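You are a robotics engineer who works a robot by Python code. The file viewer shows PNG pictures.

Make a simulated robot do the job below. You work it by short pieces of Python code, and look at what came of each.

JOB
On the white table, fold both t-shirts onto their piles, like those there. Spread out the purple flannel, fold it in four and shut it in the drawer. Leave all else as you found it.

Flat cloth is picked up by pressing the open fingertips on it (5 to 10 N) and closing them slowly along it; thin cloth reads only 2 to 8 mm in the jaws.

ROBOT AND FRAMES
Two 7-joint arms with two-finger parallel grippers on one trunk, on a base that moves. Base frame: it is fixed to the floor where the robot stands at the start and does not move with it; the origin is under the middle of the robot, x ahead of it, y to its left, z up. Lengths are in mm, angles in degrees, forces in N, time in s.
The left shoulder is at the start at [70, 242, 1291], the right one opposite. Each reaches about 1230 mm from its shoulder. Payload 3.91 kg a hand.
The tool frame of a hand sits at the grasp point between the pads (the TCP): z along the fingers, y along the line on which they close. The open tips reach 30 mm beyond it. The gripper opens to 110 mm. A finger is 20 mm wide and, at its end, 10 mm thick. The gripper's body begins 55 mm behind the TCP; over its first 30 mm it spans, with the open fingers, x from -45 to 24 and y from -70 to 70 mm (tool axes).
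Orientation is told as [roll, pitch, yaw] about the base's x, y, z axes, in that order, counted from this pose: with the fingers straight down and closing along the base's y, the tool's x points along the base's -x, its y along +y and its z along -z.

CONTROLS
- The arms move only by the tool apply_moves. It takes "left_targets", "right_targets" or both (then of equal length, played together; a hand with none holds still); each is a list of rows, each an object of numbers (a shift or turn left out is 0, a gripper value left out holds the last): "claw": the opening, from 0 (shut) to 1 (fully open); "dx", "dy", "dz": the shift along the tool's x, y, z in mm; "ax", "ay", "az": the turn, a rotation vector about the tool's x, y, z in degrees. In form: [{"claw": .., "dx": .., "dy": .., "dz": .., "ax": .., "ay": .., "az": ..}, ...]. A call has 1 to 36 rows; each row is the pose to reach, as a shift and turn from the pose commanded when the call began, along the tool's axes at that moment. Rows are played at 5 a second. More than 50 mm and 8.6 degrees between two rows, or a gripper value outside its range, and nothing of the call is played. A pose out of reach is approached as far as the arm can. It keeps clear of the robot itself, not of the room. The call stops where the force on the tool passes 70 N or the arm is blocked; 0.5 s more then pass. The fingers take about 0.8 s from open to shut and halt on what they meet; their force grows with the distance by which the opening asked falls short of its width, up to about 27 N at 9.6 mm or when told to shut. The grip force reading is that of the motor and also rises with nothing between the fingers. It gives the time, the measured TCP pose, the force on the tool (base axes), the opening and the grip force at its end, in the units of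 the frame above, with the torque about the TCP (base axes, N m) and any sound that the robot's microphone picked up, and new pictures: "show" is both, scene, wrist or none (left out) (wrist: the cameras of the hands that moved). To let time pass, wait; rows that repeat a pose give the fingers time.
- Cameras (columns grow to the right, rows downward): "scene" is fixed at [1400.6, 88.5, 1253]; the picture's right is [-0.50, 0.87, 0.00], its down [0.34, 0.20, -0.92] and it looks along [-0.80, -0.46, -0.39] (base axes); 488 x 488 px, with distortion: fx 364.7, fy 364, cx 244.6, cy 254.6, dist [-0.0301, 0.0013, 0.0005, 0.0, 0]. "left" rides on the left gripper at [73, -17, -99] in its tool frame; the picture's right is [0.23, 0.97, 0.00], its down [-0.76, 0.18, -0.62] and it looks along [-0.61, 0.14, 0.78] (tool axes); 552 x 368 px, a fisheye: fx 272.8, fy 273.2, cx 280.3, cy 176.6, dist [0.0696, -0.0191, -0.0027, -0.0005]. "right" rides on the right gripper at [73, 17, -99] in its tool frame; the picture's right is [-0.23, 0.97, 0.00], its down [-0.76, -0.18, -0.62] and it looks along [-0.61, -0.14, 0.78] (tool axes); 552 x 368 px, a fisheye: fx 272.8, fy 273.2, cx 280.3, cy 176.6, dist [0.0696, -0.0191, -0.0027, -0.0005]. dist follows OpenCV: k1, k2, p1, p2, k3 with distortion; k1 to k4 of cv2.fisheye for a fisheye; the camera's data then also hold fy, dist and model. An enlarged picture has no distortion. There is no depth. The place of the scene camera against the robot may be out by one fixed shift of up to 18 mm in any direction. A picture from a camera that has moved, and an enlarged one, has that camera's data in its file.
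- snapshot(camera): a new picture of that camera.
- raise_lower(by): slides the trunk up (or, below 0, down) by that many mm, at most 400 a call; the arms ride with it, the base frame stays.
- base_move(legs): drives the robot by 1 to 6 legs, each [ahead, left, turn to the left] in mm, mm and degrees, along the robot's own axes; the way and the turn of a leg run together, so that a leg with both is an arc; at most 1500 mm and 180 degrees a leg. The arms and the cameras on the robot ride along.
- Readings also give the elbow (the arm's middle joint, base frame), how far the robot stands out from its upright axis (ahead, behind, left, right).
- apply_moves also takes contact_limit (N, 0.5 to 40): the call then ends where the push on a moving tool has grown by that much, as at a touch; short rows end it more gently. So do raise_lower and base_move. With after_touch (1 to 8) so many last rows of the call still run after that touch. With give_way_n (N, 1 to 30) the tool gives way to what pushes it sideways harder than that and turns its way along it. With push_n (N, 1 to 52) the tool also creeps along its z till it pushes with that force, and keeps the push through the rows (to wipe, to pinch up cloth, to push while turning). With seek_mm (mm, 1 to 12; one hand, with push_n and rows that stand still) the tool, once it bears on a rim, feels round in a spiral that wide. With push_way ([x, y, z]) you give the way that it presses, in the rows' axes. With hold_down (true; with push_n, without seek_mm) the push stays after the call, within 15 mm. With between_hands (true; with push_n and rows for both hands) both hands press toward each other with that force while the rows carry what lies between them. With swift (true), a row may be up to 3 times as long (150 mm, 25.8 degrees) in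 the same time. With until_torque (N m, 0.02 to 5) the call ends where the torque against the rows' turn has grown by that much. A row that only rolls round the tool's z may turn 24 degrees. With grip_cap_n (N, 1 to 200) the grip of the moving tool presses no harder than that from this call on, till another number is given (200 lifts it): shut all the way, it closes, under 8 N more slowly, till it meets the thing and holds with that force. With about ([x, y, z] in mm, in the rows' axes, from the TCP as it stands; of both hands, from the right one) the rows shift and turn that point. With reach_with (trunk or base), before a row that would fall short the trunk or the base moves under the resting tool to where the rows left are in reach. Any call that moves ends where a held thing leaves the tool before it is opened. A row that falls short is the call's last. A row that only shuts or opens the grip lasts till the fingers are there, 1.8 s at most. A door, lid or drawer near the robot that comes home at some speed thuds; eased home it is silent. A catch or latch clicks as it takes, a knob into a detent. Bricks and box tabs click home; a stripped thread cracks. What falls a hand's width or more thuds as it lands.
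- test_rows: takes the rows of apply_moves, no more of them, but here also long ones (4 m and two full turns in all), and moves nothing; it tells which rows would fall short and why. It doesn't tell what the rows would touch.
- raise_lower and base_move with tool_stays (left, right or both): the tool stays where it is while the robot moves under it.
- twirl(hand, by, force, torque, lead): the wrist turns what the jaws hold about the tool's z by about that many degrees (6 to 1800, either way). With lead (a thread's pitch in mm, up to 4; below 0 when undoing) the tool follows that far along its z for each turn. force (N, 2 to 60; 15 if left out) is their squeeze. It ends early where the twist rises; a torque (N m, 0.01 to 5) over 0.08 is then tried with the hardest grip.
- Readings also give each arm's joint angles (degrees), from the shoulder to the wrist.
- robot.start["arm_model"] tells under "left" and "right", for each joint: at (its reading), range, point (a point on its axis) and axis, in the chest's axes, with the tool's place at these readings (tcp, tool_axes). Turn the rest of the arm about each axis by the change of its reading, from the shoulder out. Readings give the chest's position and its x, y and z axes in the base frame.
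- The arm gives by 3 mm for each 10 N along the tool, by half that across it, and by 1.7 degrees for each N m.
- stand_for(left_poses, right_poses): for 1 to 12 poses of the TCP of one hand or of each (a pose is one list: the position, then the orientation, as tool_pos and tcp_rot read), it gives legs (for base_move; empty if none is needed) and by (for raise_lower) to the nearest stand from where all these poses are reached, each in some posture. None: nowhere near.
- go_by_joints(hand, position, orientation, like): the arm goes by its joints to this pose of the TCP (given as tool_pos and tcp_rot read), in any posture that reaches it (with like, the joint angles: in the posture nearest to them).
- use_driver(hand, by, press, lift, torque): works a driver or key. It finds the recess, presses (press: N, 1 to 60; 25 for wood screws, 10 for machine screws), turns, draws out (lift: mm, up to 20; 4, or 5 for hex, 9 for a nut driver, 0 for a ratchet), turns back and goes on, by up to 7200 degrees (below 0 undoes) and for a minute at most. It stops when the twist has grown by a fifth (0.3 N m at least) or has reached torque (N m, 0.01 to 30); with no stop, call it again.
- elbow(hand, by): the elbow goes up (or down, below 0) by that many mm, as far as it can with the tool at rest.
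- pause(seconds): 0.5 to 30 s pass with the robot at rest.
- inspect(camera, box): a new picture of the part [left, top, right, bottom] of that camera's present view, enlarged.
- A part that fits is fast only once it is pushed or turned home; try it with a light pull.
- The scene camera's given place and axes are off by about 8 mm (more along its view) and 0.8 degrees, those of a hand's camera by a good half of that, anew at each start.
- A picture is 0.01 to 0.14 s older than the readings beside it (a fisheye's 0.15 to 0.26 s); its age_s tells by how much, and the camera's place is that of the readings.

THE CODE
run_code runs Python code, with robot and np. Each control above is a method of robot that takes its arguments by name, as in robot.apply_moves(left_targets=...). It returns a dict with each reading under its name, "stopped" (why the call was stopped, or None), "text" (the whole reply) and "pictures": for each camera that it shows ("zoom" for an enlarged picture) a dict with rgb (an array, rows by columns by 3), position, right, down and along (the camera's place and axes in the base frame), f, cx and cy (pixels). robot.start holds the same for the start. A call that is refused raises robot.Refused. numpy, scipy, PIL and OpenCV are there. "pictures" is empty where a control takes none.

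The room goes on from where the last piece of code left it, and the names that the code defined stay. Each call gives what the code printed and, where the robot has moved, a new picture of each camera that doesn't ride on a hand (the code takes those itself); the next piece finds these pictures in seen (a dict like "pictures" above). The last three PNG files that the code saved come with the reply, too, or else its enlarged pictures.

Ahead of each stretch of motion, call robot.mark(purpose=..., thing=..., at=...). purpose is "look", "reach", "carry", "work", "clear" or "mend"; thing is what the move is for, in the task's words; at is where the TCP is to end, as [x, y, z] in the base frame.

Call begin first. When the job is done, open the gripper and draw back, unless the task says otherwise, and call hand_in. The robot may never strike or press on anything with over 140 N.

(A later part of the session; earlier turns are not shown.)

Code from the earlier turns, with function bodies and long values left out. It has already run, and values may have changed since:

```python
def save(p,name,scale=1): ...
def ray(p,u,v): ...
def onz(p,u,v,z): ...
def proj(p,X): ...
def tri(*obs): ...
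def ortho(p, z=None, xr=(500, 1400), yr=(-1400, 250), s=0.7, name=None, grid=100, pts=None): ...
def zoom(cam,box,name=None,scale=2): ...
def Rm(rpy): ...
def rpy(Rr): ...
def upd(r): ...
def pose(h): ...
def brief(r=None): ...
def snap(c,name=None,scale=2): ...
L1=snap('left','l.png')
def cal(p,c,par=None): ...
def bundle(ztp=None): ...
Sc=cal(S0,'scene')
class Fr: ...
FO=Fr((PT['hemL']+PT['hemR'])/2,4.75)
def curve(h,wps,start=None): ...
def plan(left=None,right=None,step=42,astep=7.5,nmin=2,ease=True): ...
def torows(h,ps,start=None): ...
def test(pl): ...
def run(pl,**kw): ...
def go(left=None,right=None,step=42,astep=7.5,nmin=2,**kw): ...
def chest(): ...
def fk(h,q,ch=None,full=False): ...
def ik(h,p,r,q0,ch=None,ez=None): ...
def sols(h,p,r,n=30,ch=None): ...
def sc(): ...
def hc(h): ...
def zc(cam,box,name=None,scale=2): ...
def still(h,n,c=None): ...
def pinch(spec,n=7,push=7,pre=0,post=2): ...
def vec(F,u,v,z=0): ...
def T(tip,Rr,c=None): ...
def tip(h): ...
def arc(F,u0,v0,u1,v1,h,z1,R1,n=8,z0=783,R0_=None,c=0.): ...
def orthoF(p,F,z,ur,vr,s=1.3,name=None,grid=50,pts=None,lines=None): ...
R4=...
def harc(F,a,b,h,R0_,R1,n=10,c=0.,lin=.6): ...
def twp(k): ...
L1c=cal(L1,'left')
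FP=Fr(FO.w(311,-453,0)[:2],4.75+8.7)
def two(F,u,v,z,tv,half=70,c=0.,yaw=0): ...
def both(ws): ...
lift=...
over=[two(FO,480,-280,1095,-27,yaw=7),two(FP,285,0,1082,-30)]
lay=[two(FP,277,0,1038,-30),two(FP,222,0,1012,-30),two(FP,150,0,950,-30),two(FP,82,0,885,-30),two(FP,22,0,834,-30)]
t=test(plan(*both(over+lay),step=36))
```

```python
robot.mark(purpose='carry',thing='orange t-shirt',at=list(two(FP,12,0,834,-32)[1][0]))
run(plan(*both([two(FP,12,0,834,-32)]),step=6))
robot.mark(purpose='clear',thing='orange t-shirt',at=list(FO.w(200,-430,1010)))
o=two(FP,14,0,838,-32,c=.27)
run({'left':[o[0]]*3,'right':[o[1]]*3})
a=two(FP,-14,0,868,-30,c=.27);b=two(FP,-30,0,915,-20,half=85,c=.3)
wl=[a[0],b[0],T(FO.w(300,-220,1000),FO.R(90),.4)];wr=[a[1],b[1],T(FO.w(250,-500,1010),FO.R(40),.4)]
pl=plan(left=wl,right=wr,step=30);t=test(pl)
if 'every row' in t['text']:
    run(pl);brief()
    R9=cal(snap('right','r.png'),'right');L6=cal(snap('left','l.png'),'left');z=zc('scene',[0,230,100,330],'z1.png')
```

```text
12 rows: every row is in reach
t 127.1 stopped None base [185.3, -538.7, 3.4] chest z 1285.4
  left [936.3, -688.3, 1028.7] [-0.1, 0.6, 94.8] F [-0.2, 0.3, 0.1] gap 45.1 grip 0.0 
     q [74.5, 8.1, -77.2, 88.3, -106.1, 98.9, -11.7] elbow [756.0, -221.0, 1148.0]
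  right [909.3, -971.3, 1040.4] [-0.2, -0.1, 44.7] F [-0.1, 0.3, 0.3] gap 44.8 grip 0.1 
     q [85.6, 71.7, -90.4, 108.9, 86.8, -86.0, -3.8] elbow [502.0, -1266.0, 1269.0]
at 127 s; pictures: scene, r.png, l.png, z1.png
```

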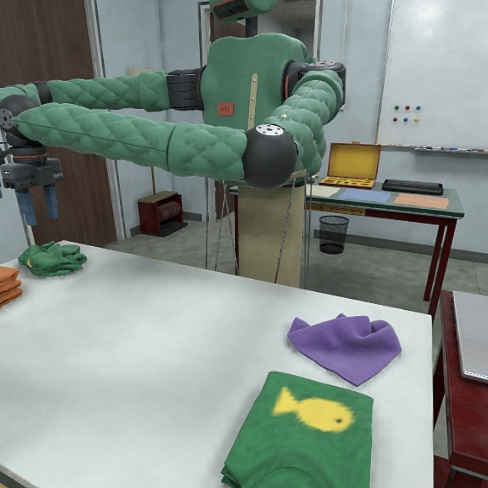

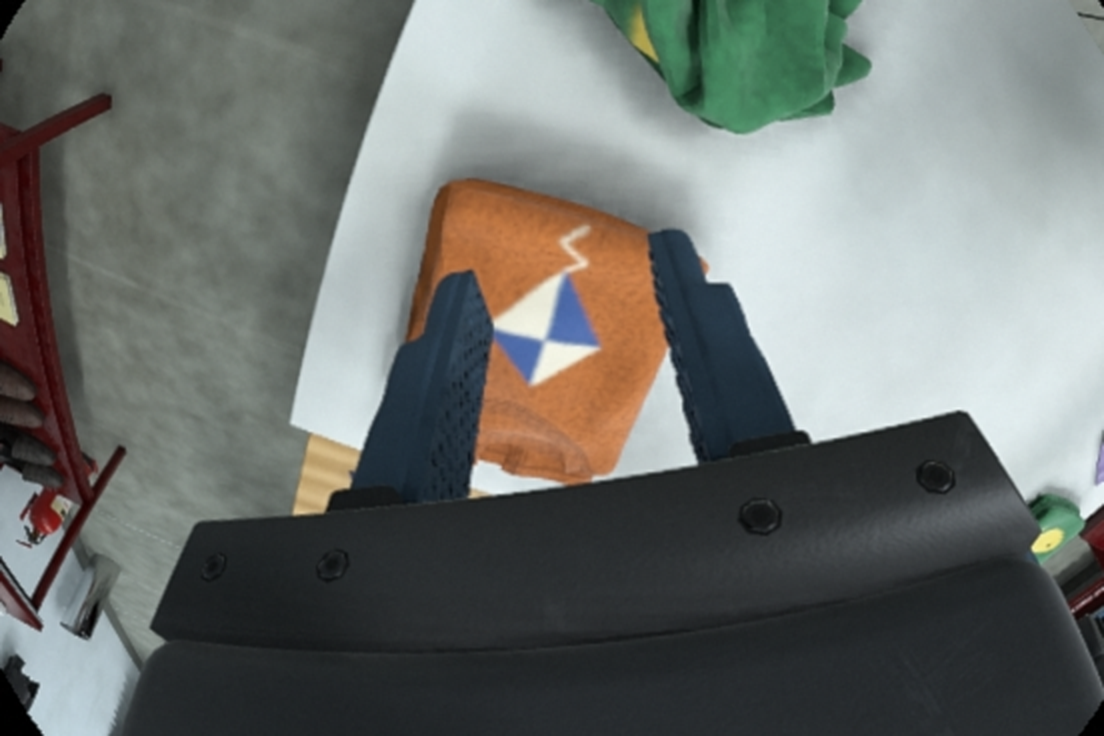

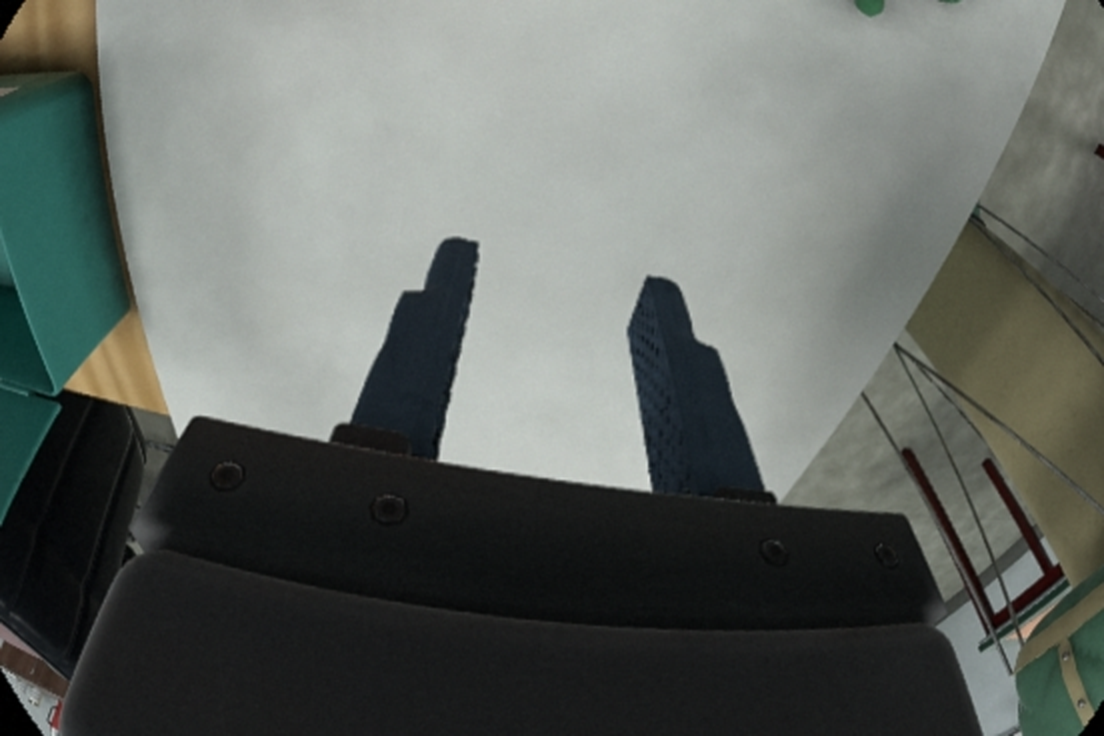

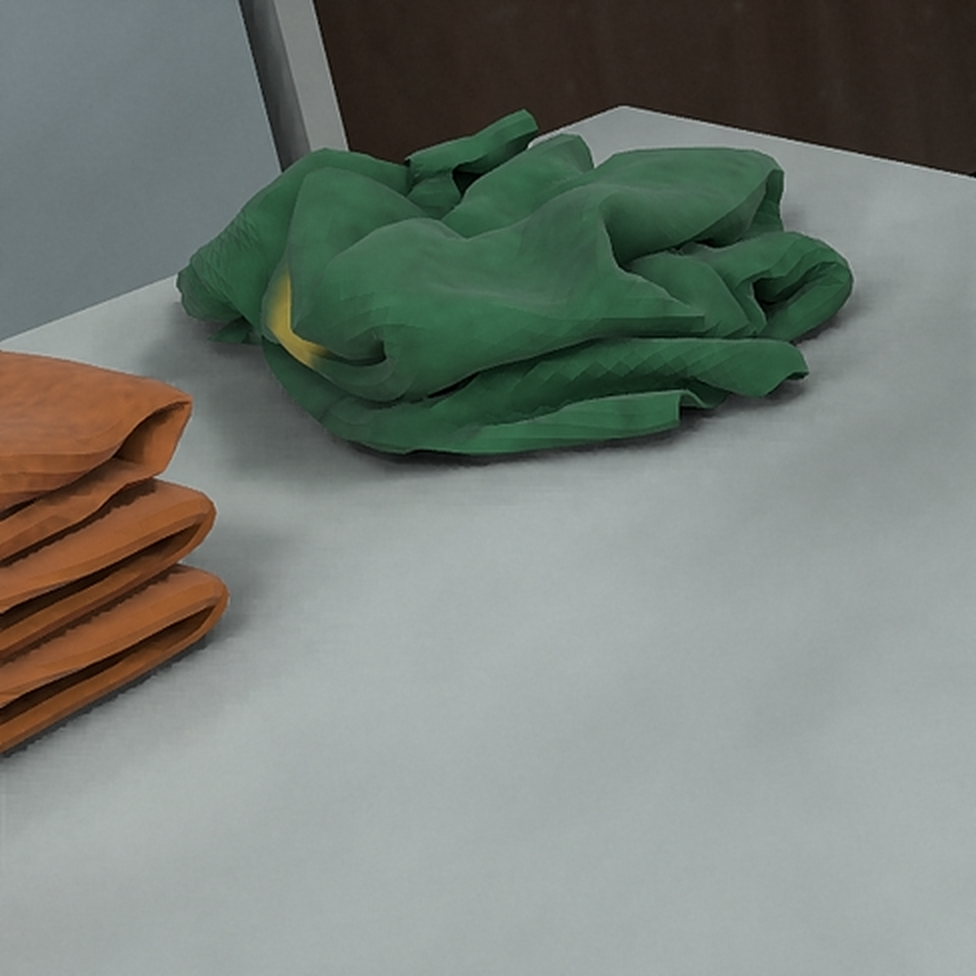

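```python
robot.mark(purpose='reach',thing='green t-shirt',at=list(FO.w(100,-450,970)))
pl=plan(right=[T(FO.w(100,-450,945),FO.R(0),.75)],left=[T(FO.w(300,60,1030),FO.R(60),.4)]);t=test(pl)
if 'every row' in t['text']:
    run(pl);brief()
    R10=cal(snap('right','r.png'),'right'); z=zc('right',[150,0,430,240],'z1.png');orthoF(R10,FO,820,(-40,300),(-620,-280),s=2.8,name='o1.png',grid=20)
```

```text
7 rows: every row is in reach
t 129.0 stopped None base [185.3, -538.8, 3.4] chest z 1285.4
  left [913.1, -410.3, 1061.4] [-0.2, -0.2, 64.7] F [-0.2, 0.2, 0.0] gap 45.1 grip 0.1 
     q [75.9, 36.0, -75.6, 106.7, -99.7, 98.8, -50.4] elbow [665.0, 22.0, 1182.0]
  right [756.3, -934.7, 974.6] [-0.1, -0.3, 4.7] F [-0.2, 0.1, 0.3] gap 82.6 grip 0.1 
     q [77.1, 80.8, -91.2, 128.2, 79.2, -80.1, 47.2] elbow [419.0, -1298.0, 1256.0]
at 129 s; pictures: scene, r.png, z1.png, o1.png
```

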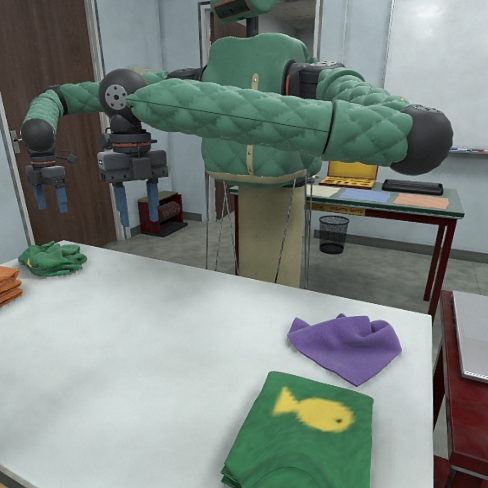

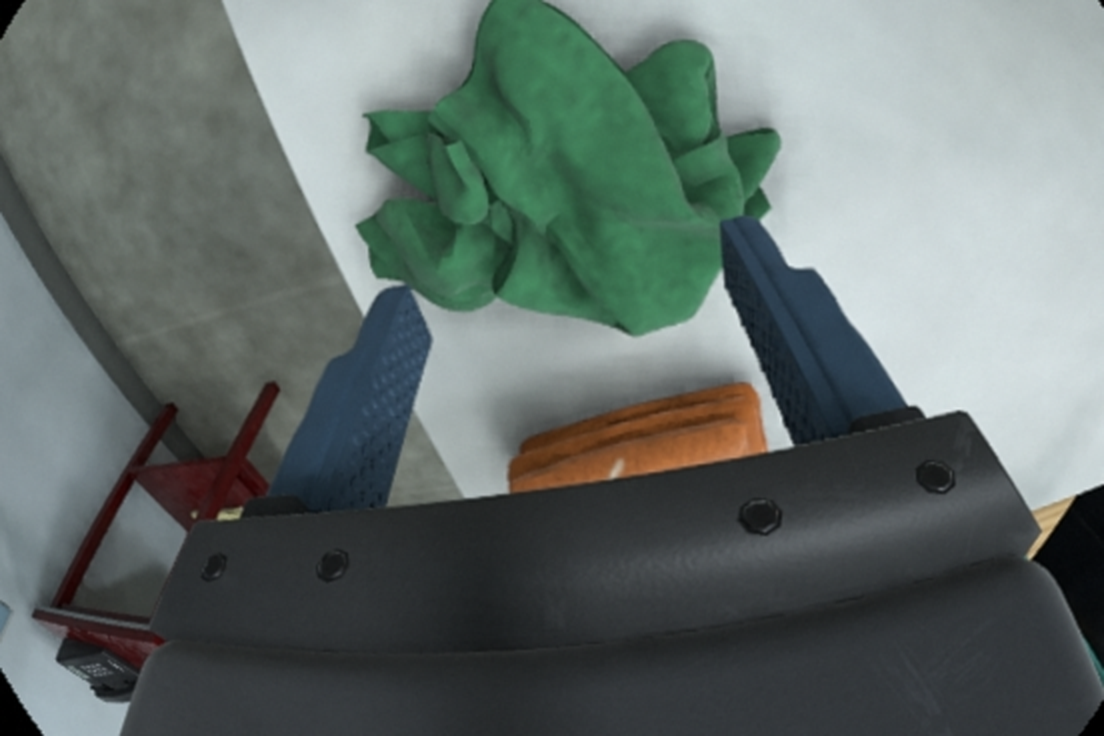

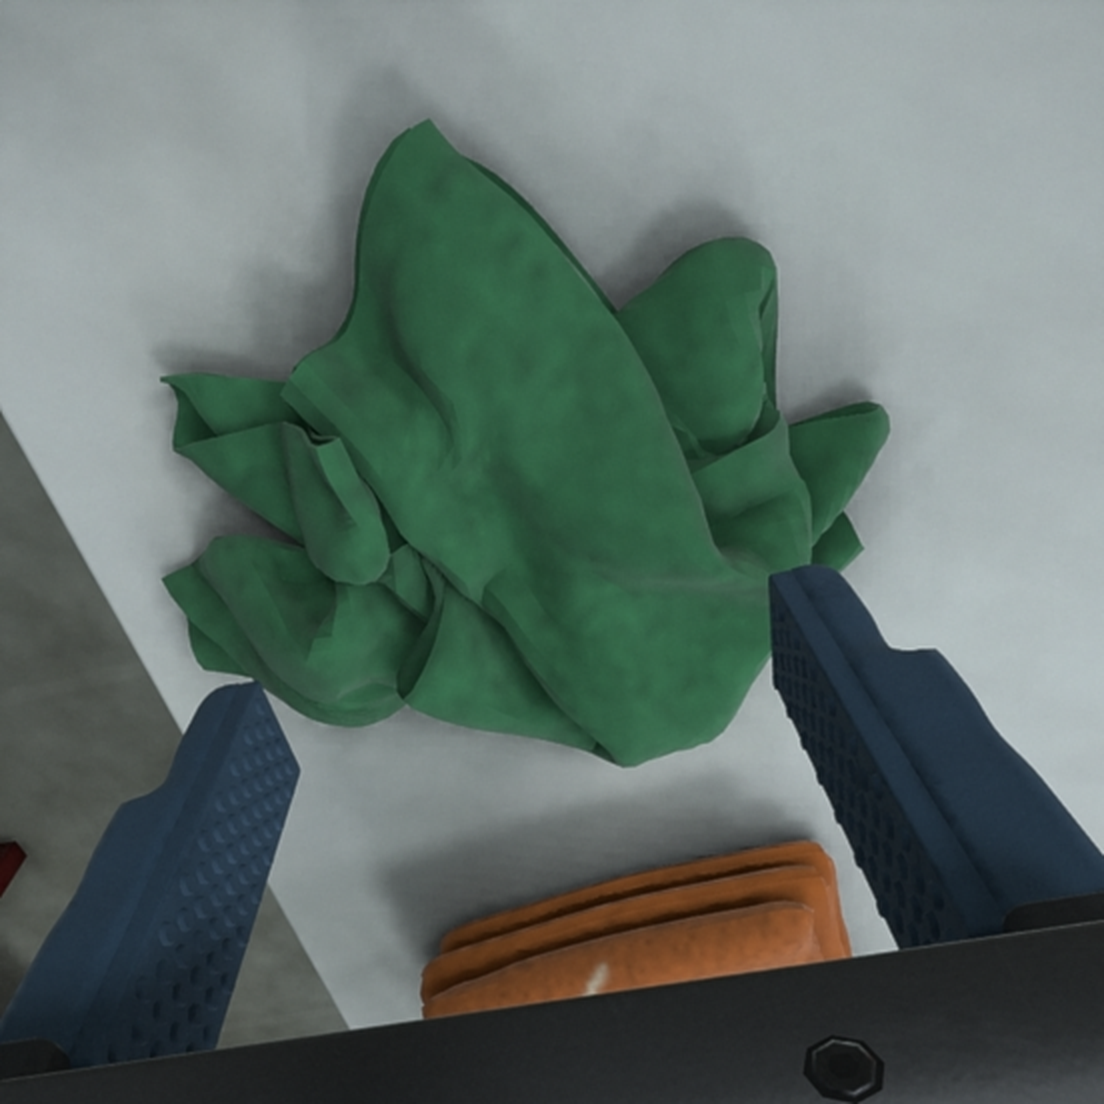

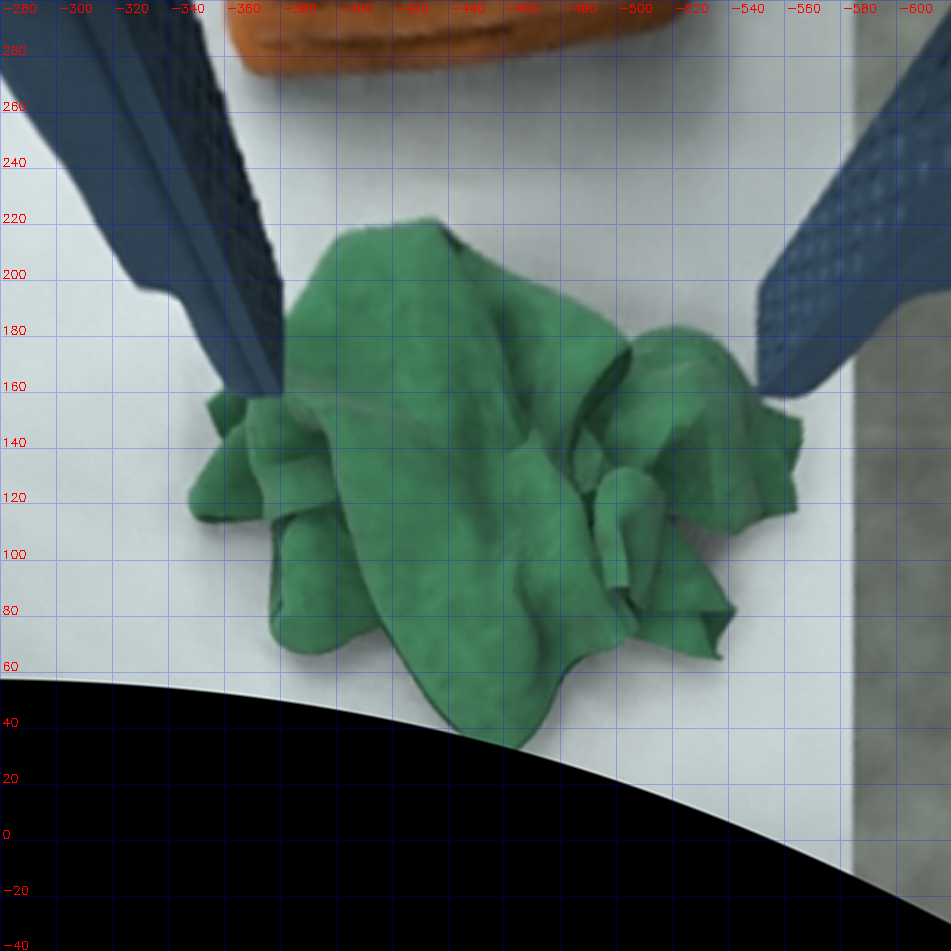

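```python
za=zc('right',[170,30,270,130],'z1.png');zb=zc('right',[170,80,270,180],'z2.png');zd=zc('right',[300,10,400,120],'z3.png')
```

```text
at 129 s; pictures: z1.png, z2.png, z3.png
```

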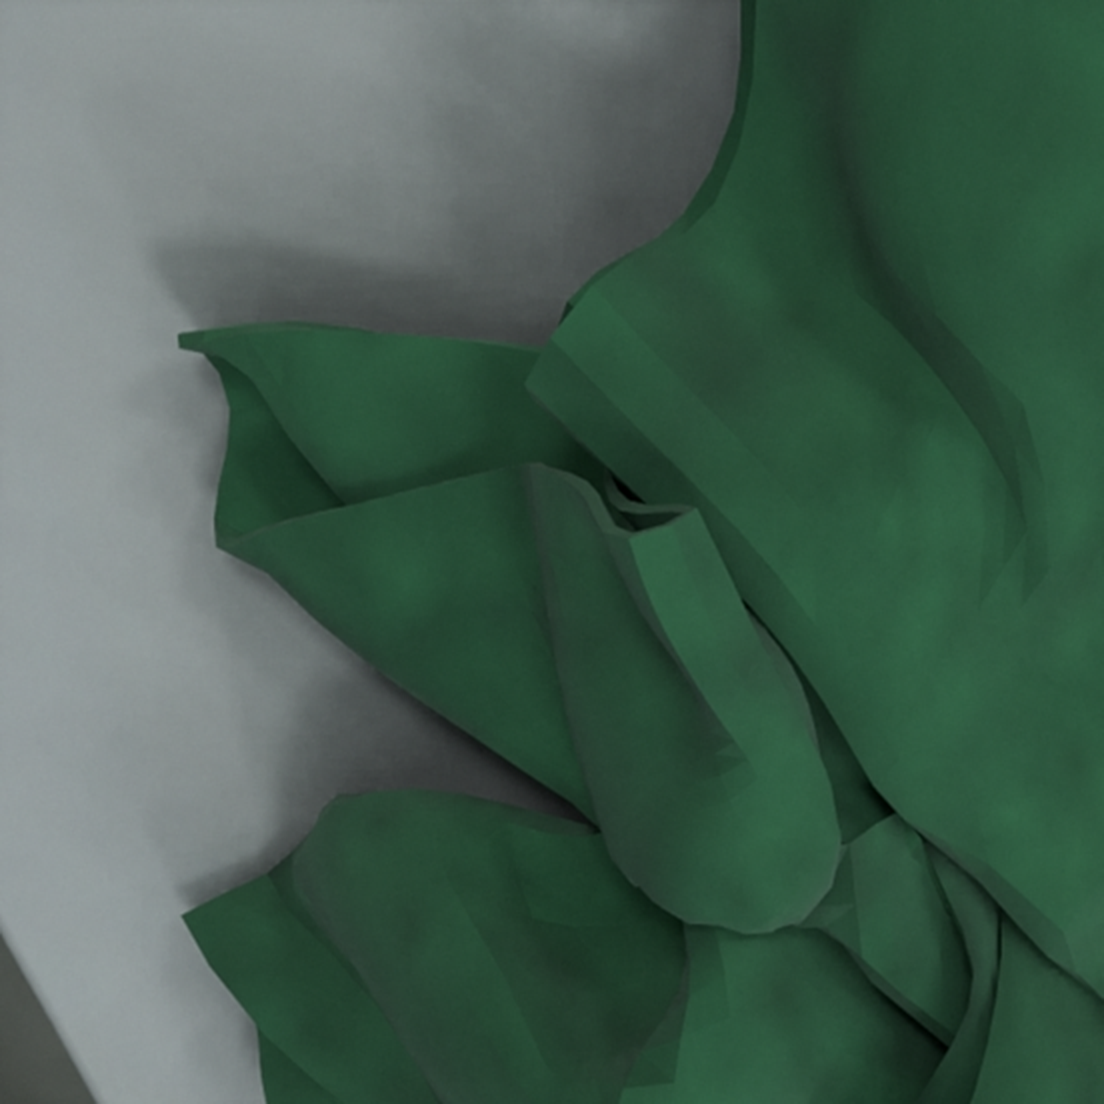

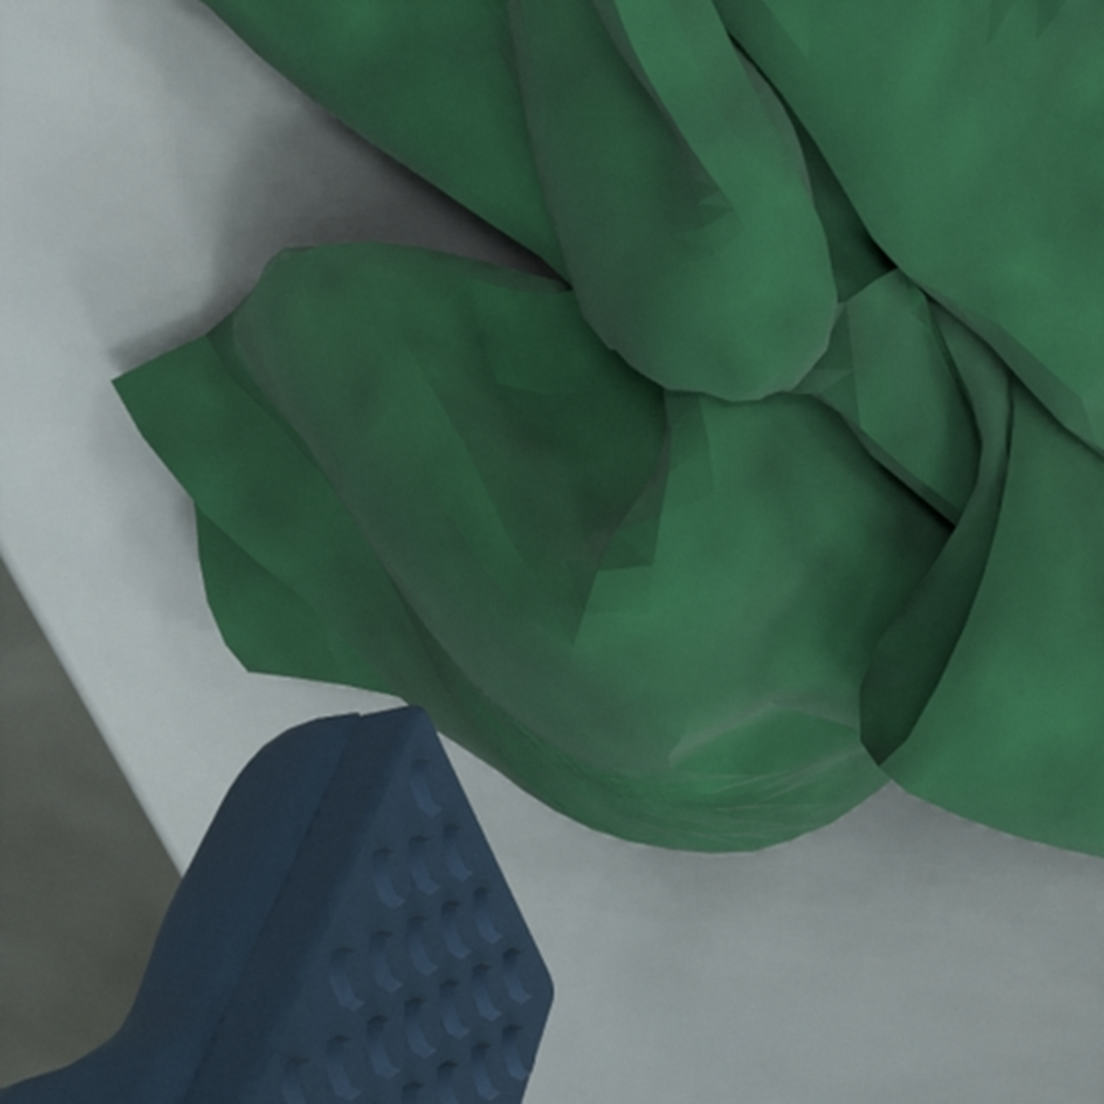

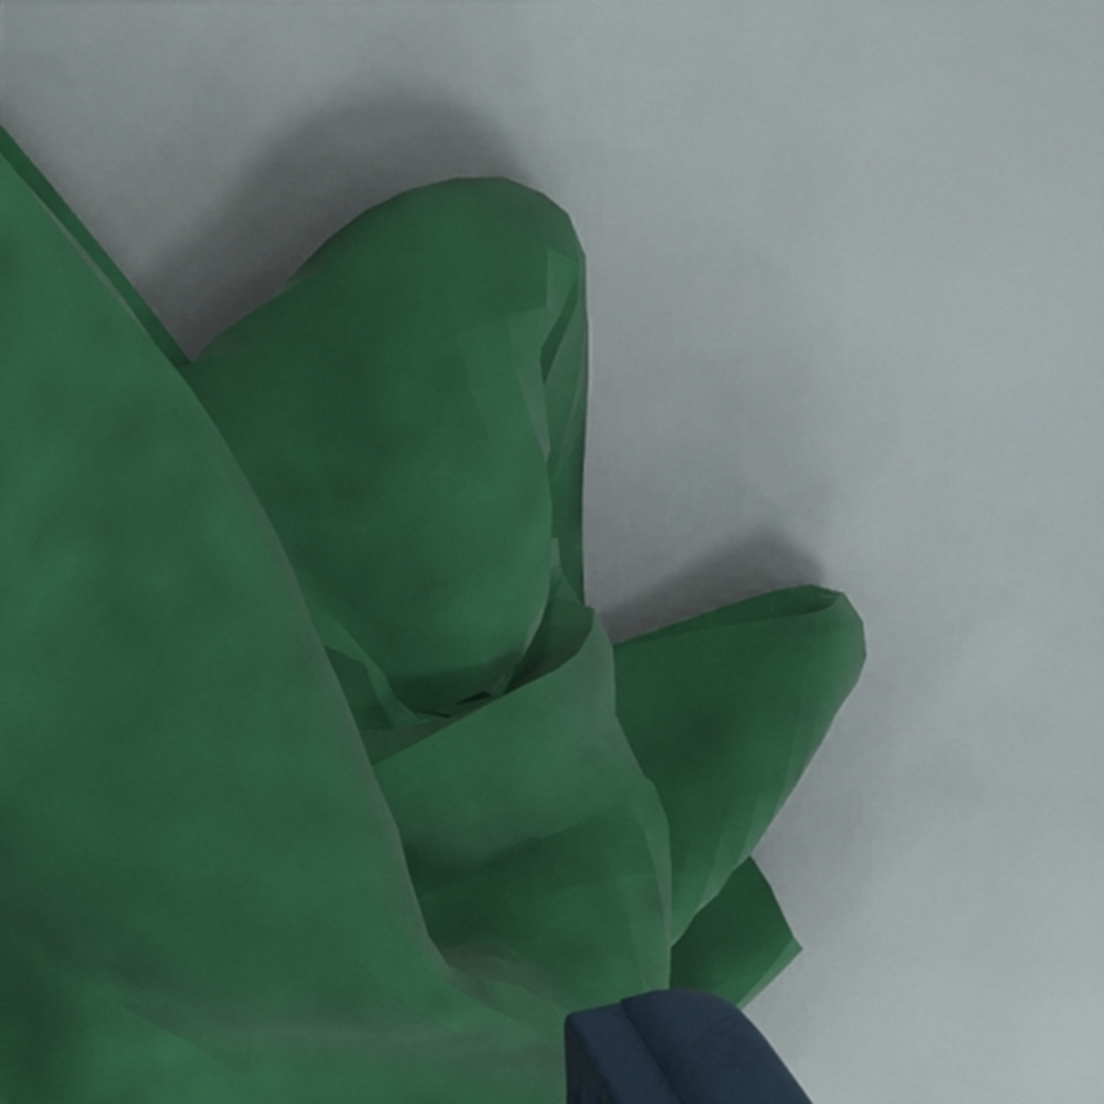

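```python
robot.mark(purpose='reach',thing='green t-shirt',at=list(FO.w(80,-535,900)))
pl=plan(right=[T(FO.w(80,-535,875),FO.R(75),.45)]);t=test(pl)
if 'every row' in t['text']:
    run(pl);brief()
    R11=cal(snap('right','r.png'),'right'); ze=zc('right',[200,20,380,200],'z1.png')
```

```text
11 rows: every row is in reach
t 131.6 stopped None base [185.3, -538.7, 3.4] chest z 1285.4
  left [913.0, -410.5, 1061.2] [-0.1, -0.3, 64.8] F [0.0, 0.3, 0.1] gap 45.1 grip 0.0 
     q [75.9, 36.0, -75.6, 106.6, -99.7, 98.8, -50.3] elbow [665.0, 22.0, 1182.0]
  right [743.2, -1021.8, 905.3] [0.7, -0.2, 79.6] F [-0.3, 0.1, 0.6] gap 50.8 grip 0.0 
     q [70.1, 86.5, -92.4, 122.7, 77.0, -72.2, -37.8] elbow [366.0, -1310.0, 1259.0]
at 132 s; pictures: scene, r.png, z1.png
```

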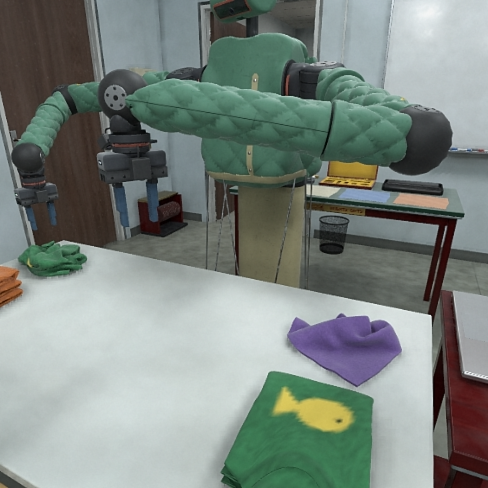

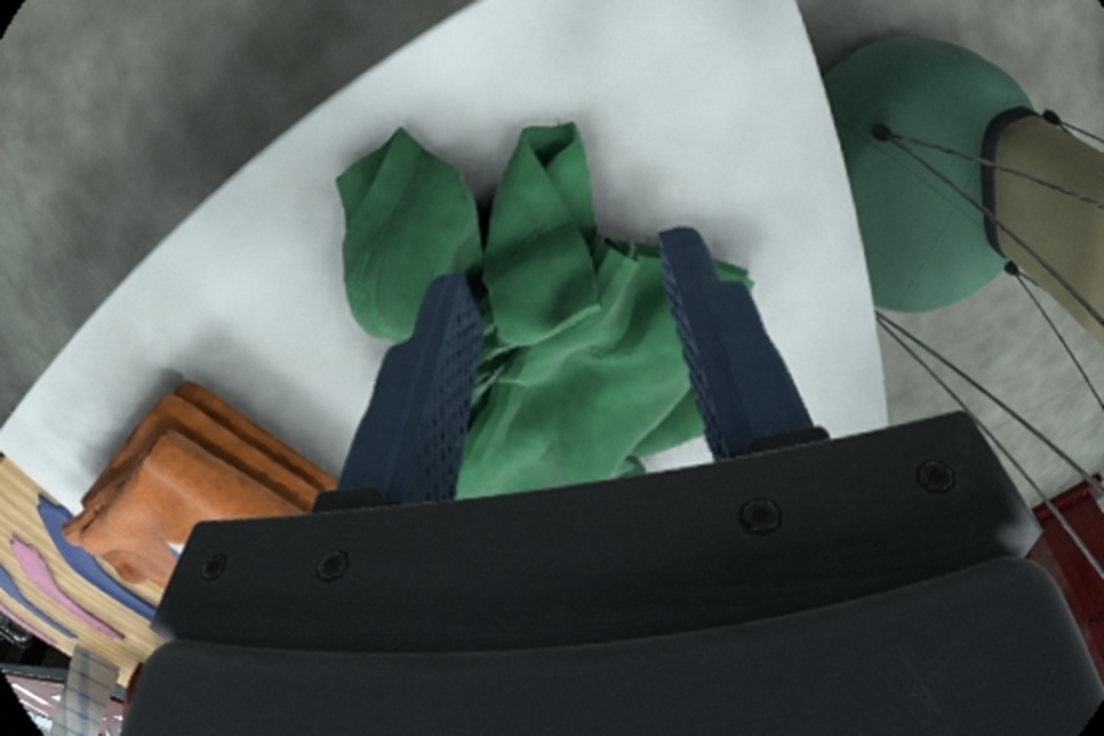

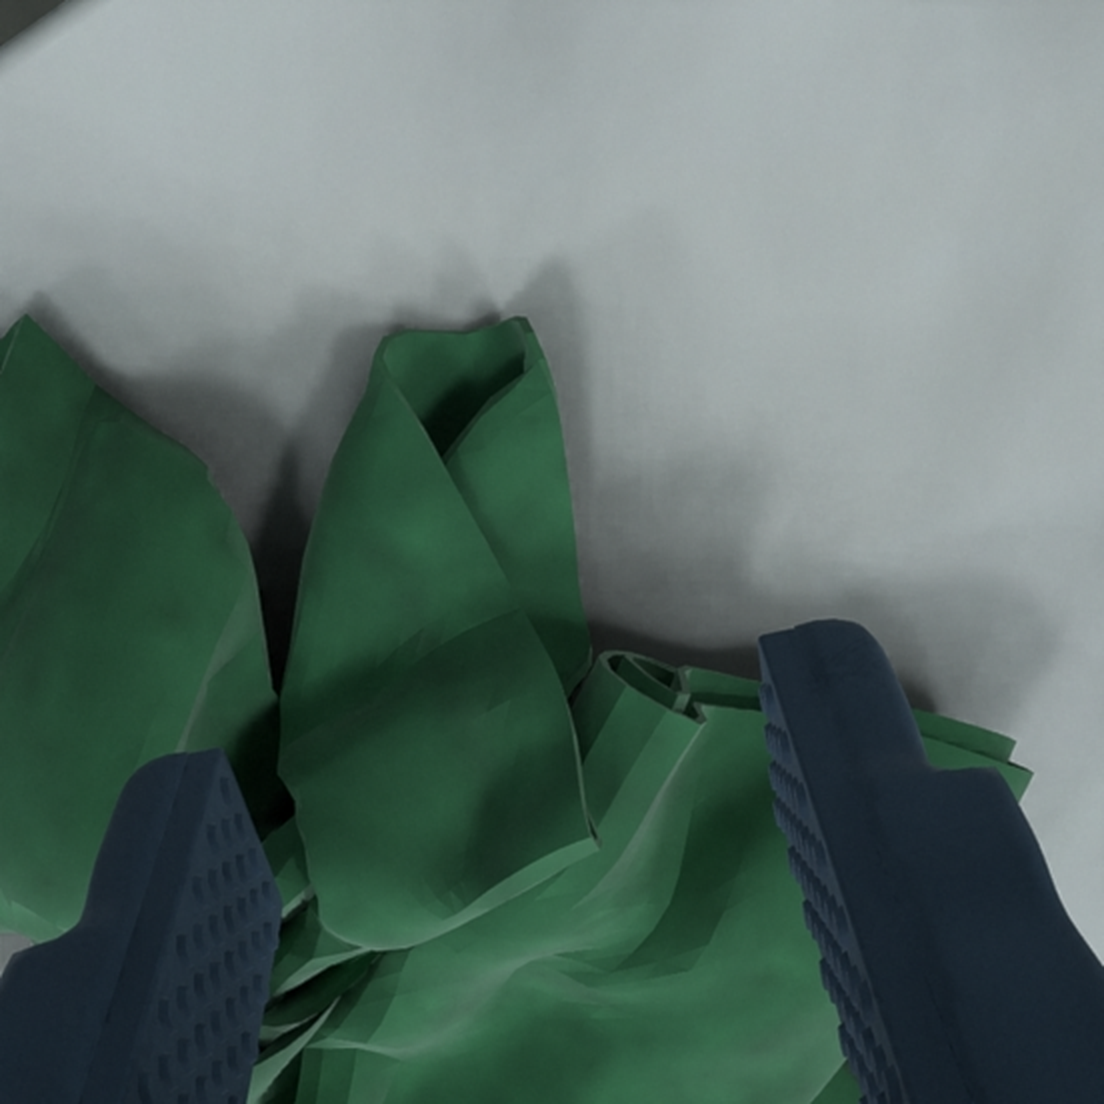

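```python
def tr2(*obs,F=None):
    X,e=tri(*[(p,u/2-.25,v/2-.25) for p,u,v in obs]); F=F or FO
    print('world',X,'frame',F.l(X).round(),'z',X[2],'err',e); return X
c1=tr2((za,180,340),(ze,525,318)); c2=tr2((za,218,545),(ze,385,340)); c3=tr2((za,530,463),(ze,520,610)); c4=tr2((za,630,538),(ze,595,840))
```

```text
world [  732.3 -1036.3   793.5] frame [  68. -549.] z 793.5 err [1.3, 1.3]
world [  751.9 -1040.9   792.1] frame [  87. -555.] z 792.1 err [2.2, 2.2]
world [  747.4 -1001.7   802.2] frame [  86. -516.] z 802.2 err [0.9, 0.9]
world [ 745.6 -984.   839.9] frame [  85. -498.] z 839.9 err [1.2, 1.2]
at 132 s; pictures: none, as the robot has not moved
```

```python
robot.mark(purpose='reach',thing='green t-shirt',at=list(FO.w(74,-539,813)))
go(right=[T(FO.w(74,-540,825),FO.R(82),.33),T(FO.w(74,-540,789),FO.R(82),.33)],step=18)
run({'right':still('right',5)},push_n=6); brief()
snap('right','r0.png')
robot.mark(purpose='work',thing='green t-shirt',at=list(FO.w(74,-539,813)))
pinch({'right':vec(FO,-3,0)},n=5,push=6,post=4); brief()
snap('right','r.png');
```

```text
t 134.1 stopped None base [185.3, -538.7, 3.4] chest z 1285.2
  left [912.8, -410.4, 1061.4] [-0.1, -0.3, 64.8] F [-0.1, 0.2, 0.1] gap 45.1 grip 0.1 
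     q [75.9, 36.0, -75.6, 106.6, -99.7, 98.9, -50.3] elbow [665.0, 22.0, 1182.0]
  right [738.2, -1026.7, 813.1] [-0.4, 0.2, 86.7] F [-0.8, -0.2, 4.9] gap 36.8 grip 0.0 
     q [69.4, 83.1, -102.1, 118.4, 70.2, -62.8, -42.6] elbow [392.0, -1304.0, 1242.0]
t 141.7 stopped None base [185.3, -538.7, 3.4] chest z 1285.0
  left [912.9, -410.5, 1061.3] [-0.1, -0.3, 64.8] F [-0.2, 0.1, 0.2] gap 45.1 grip 0.0 
     q [75.9, 36.0, -75.6, 106.6, -99.7, 98.9, -50.3] elbow [665.0, 22.0, 1182.0]
  right [736.3, -1026.6, 813.0] [-0.5, -0.2, 86.6] F [0.9, -0.4, 6.2] gap 8.4 grip 3.1 
     q [69.3, 83.4, -102.0, 118.6, 70.2, -62.4, -42.7] elbow [389.0, -1305.0, 1242.0]
at 142 s; pictures: scene, r0.png, r.png
```

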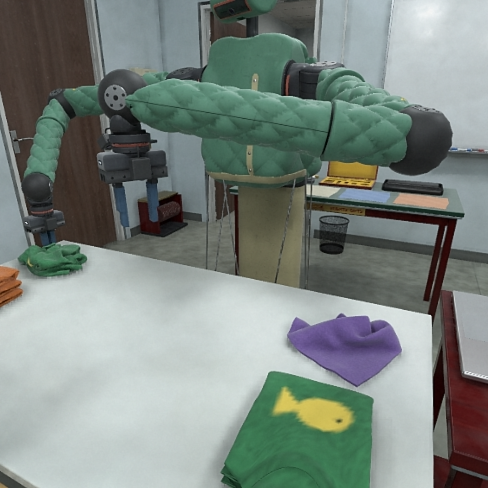

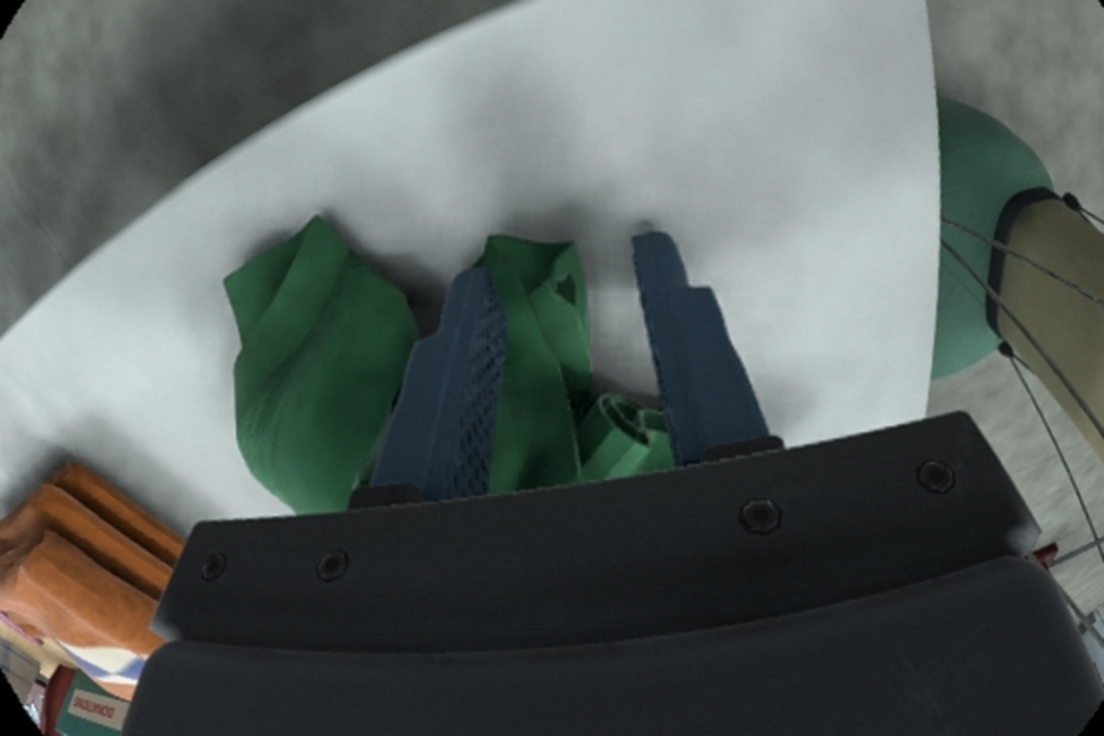

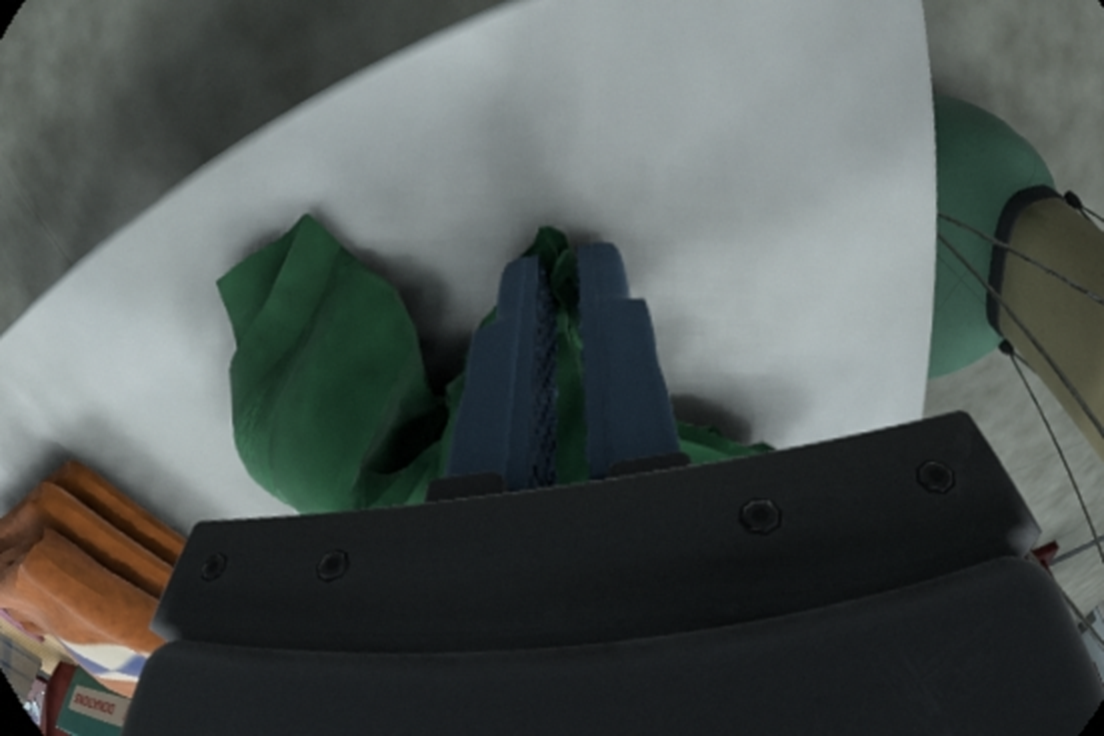

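```python
wr=[T(FO.w(76,-535,880),FO.R(82),0),T(FO.w(95,-440,1090),FO.R(84,tu=15),0),T(FO.w(150,-260,1310),FO.R(88,tu=40),0),T(FO.w(200,-130,1420),FO.R(90,tu=55),0)]
wl=[T(FO.w(290,80,1032),FO.R(66,tu=-8),.4),T(FO.w(260,130,1036),FO.R(75,tu=-28),.45),T(FO.w(225,170,1040),FO.R(85,tu=-52),.5),T(FO.w(200,180,1045),FO.R(90,tu=-70),.5)]
pl=plan(left=wl,right=wr,step=42);t=test(pl)
if 'every row' in t['text']:
    robot.mark(purpose='work',thing='green t-shirt',at=list(wr[-1][0]))
    p,r_=pose('right');pp,rr=pose('left')
    pl={'right':[(p+[0,0,1],r_,0.)]+pl['right'],'left':[(pp,rr,.4)]+pl['left']}
    run(pl);brief()
    L7=cal(snap('left','l.png'),'left');z=zc('scene',[0,0,320,340],'z1.png')
```

```text
19 rows: every row is in reach
t 146.9 stopped None base [185.3, -538.7, 3.4] chest z 1284.6
  left [801.8, -270.6, 1055.5] [0.7, 69.8, 95.5] F [0.0, -0.6, -1.0] gap 54.9 grip 0.0 
     q [37.1, 65.7, -45.6, 117.5, -49.8, 50.8, -66.9] elbow [376.0, 197.0, 1103.0]
  right [830.8, -628.5, 1432.5] [0.8, -54.6, 94.2] F [-1.5, -1.2, -0.3] gap 3.1 grip 20.1 
     q [98.2, 56.0, -69.7, 114.1, 132.6, -64.1, -29.9] elbow [619.0, -1186.0, 1344.0]
at 148 s; pictures: scene, l.png, z1.png
```

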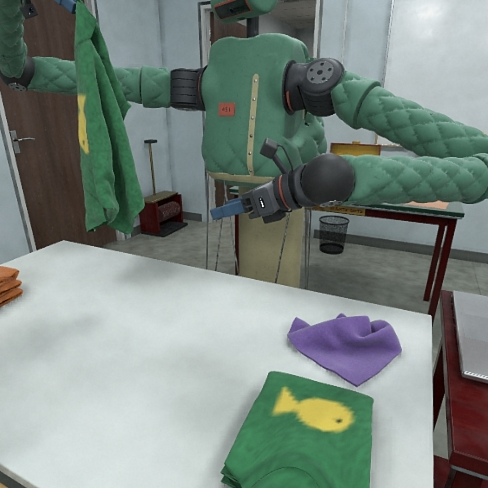

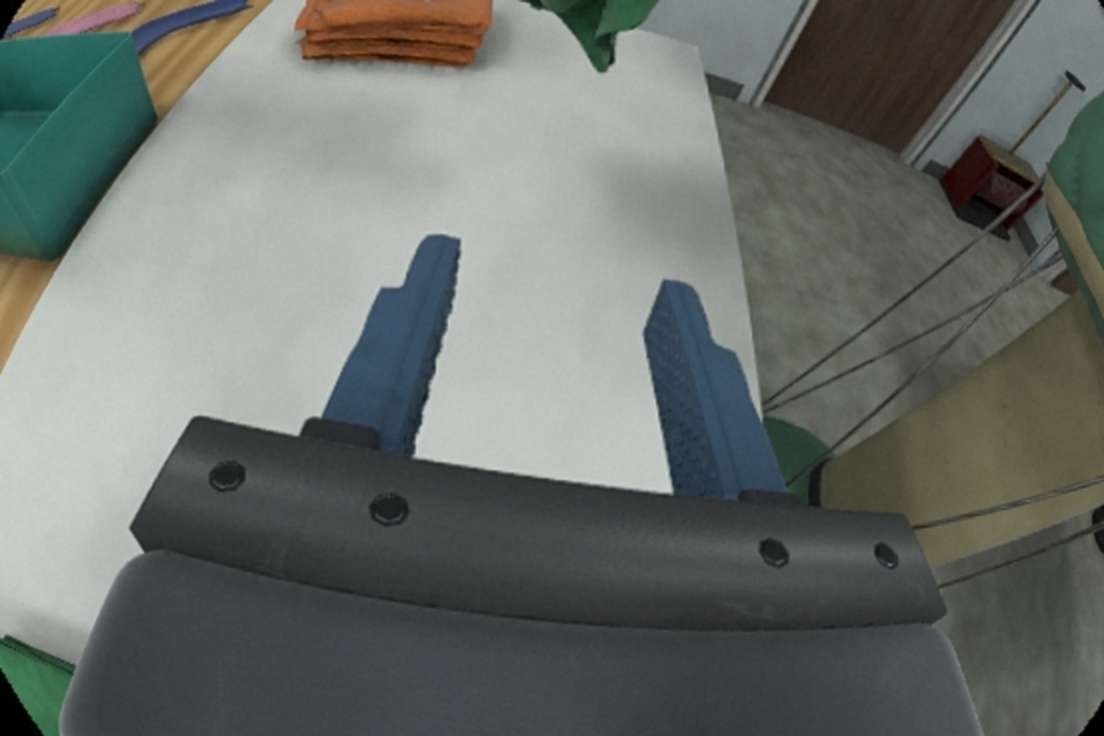

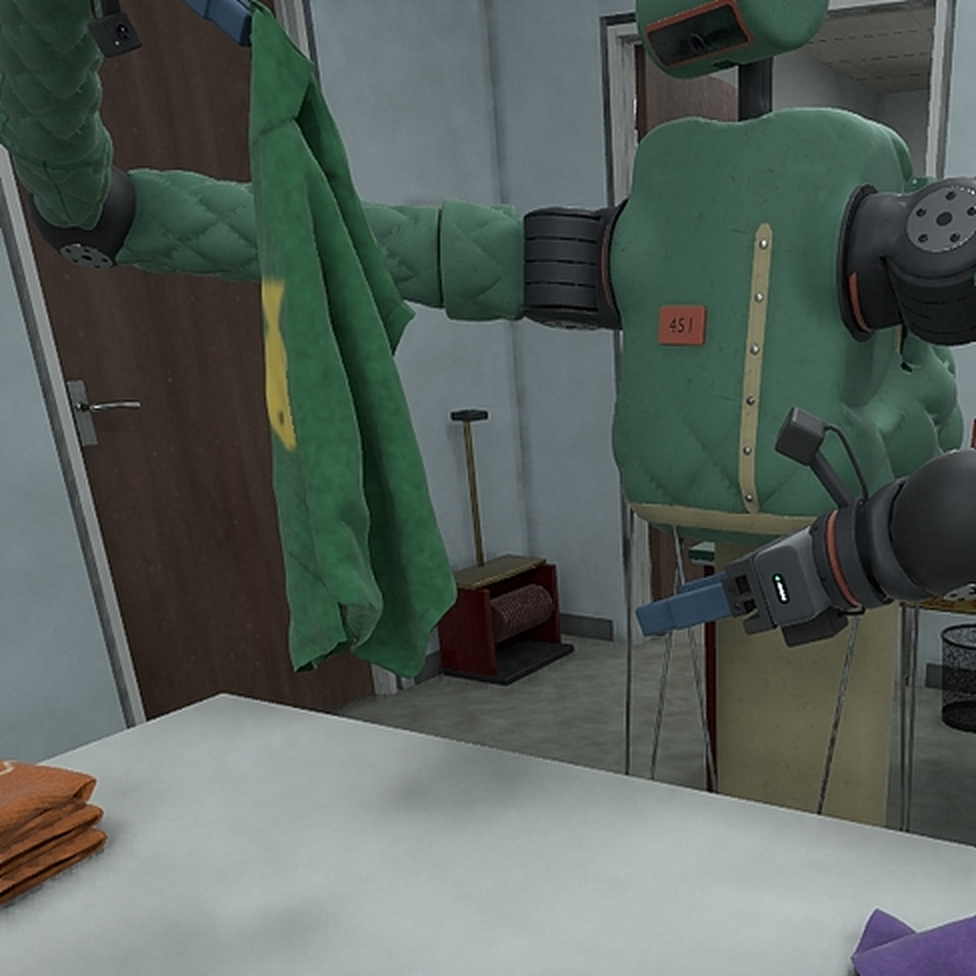

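```python
z1=zc('scene',[40,0,170,130],'z1.png');z2=zc('scene',[50,120,180,250],'z2.png');snap('right','r.png');
```

```text
at 152 s; pictures: z1.png, z2.png, r.png
```

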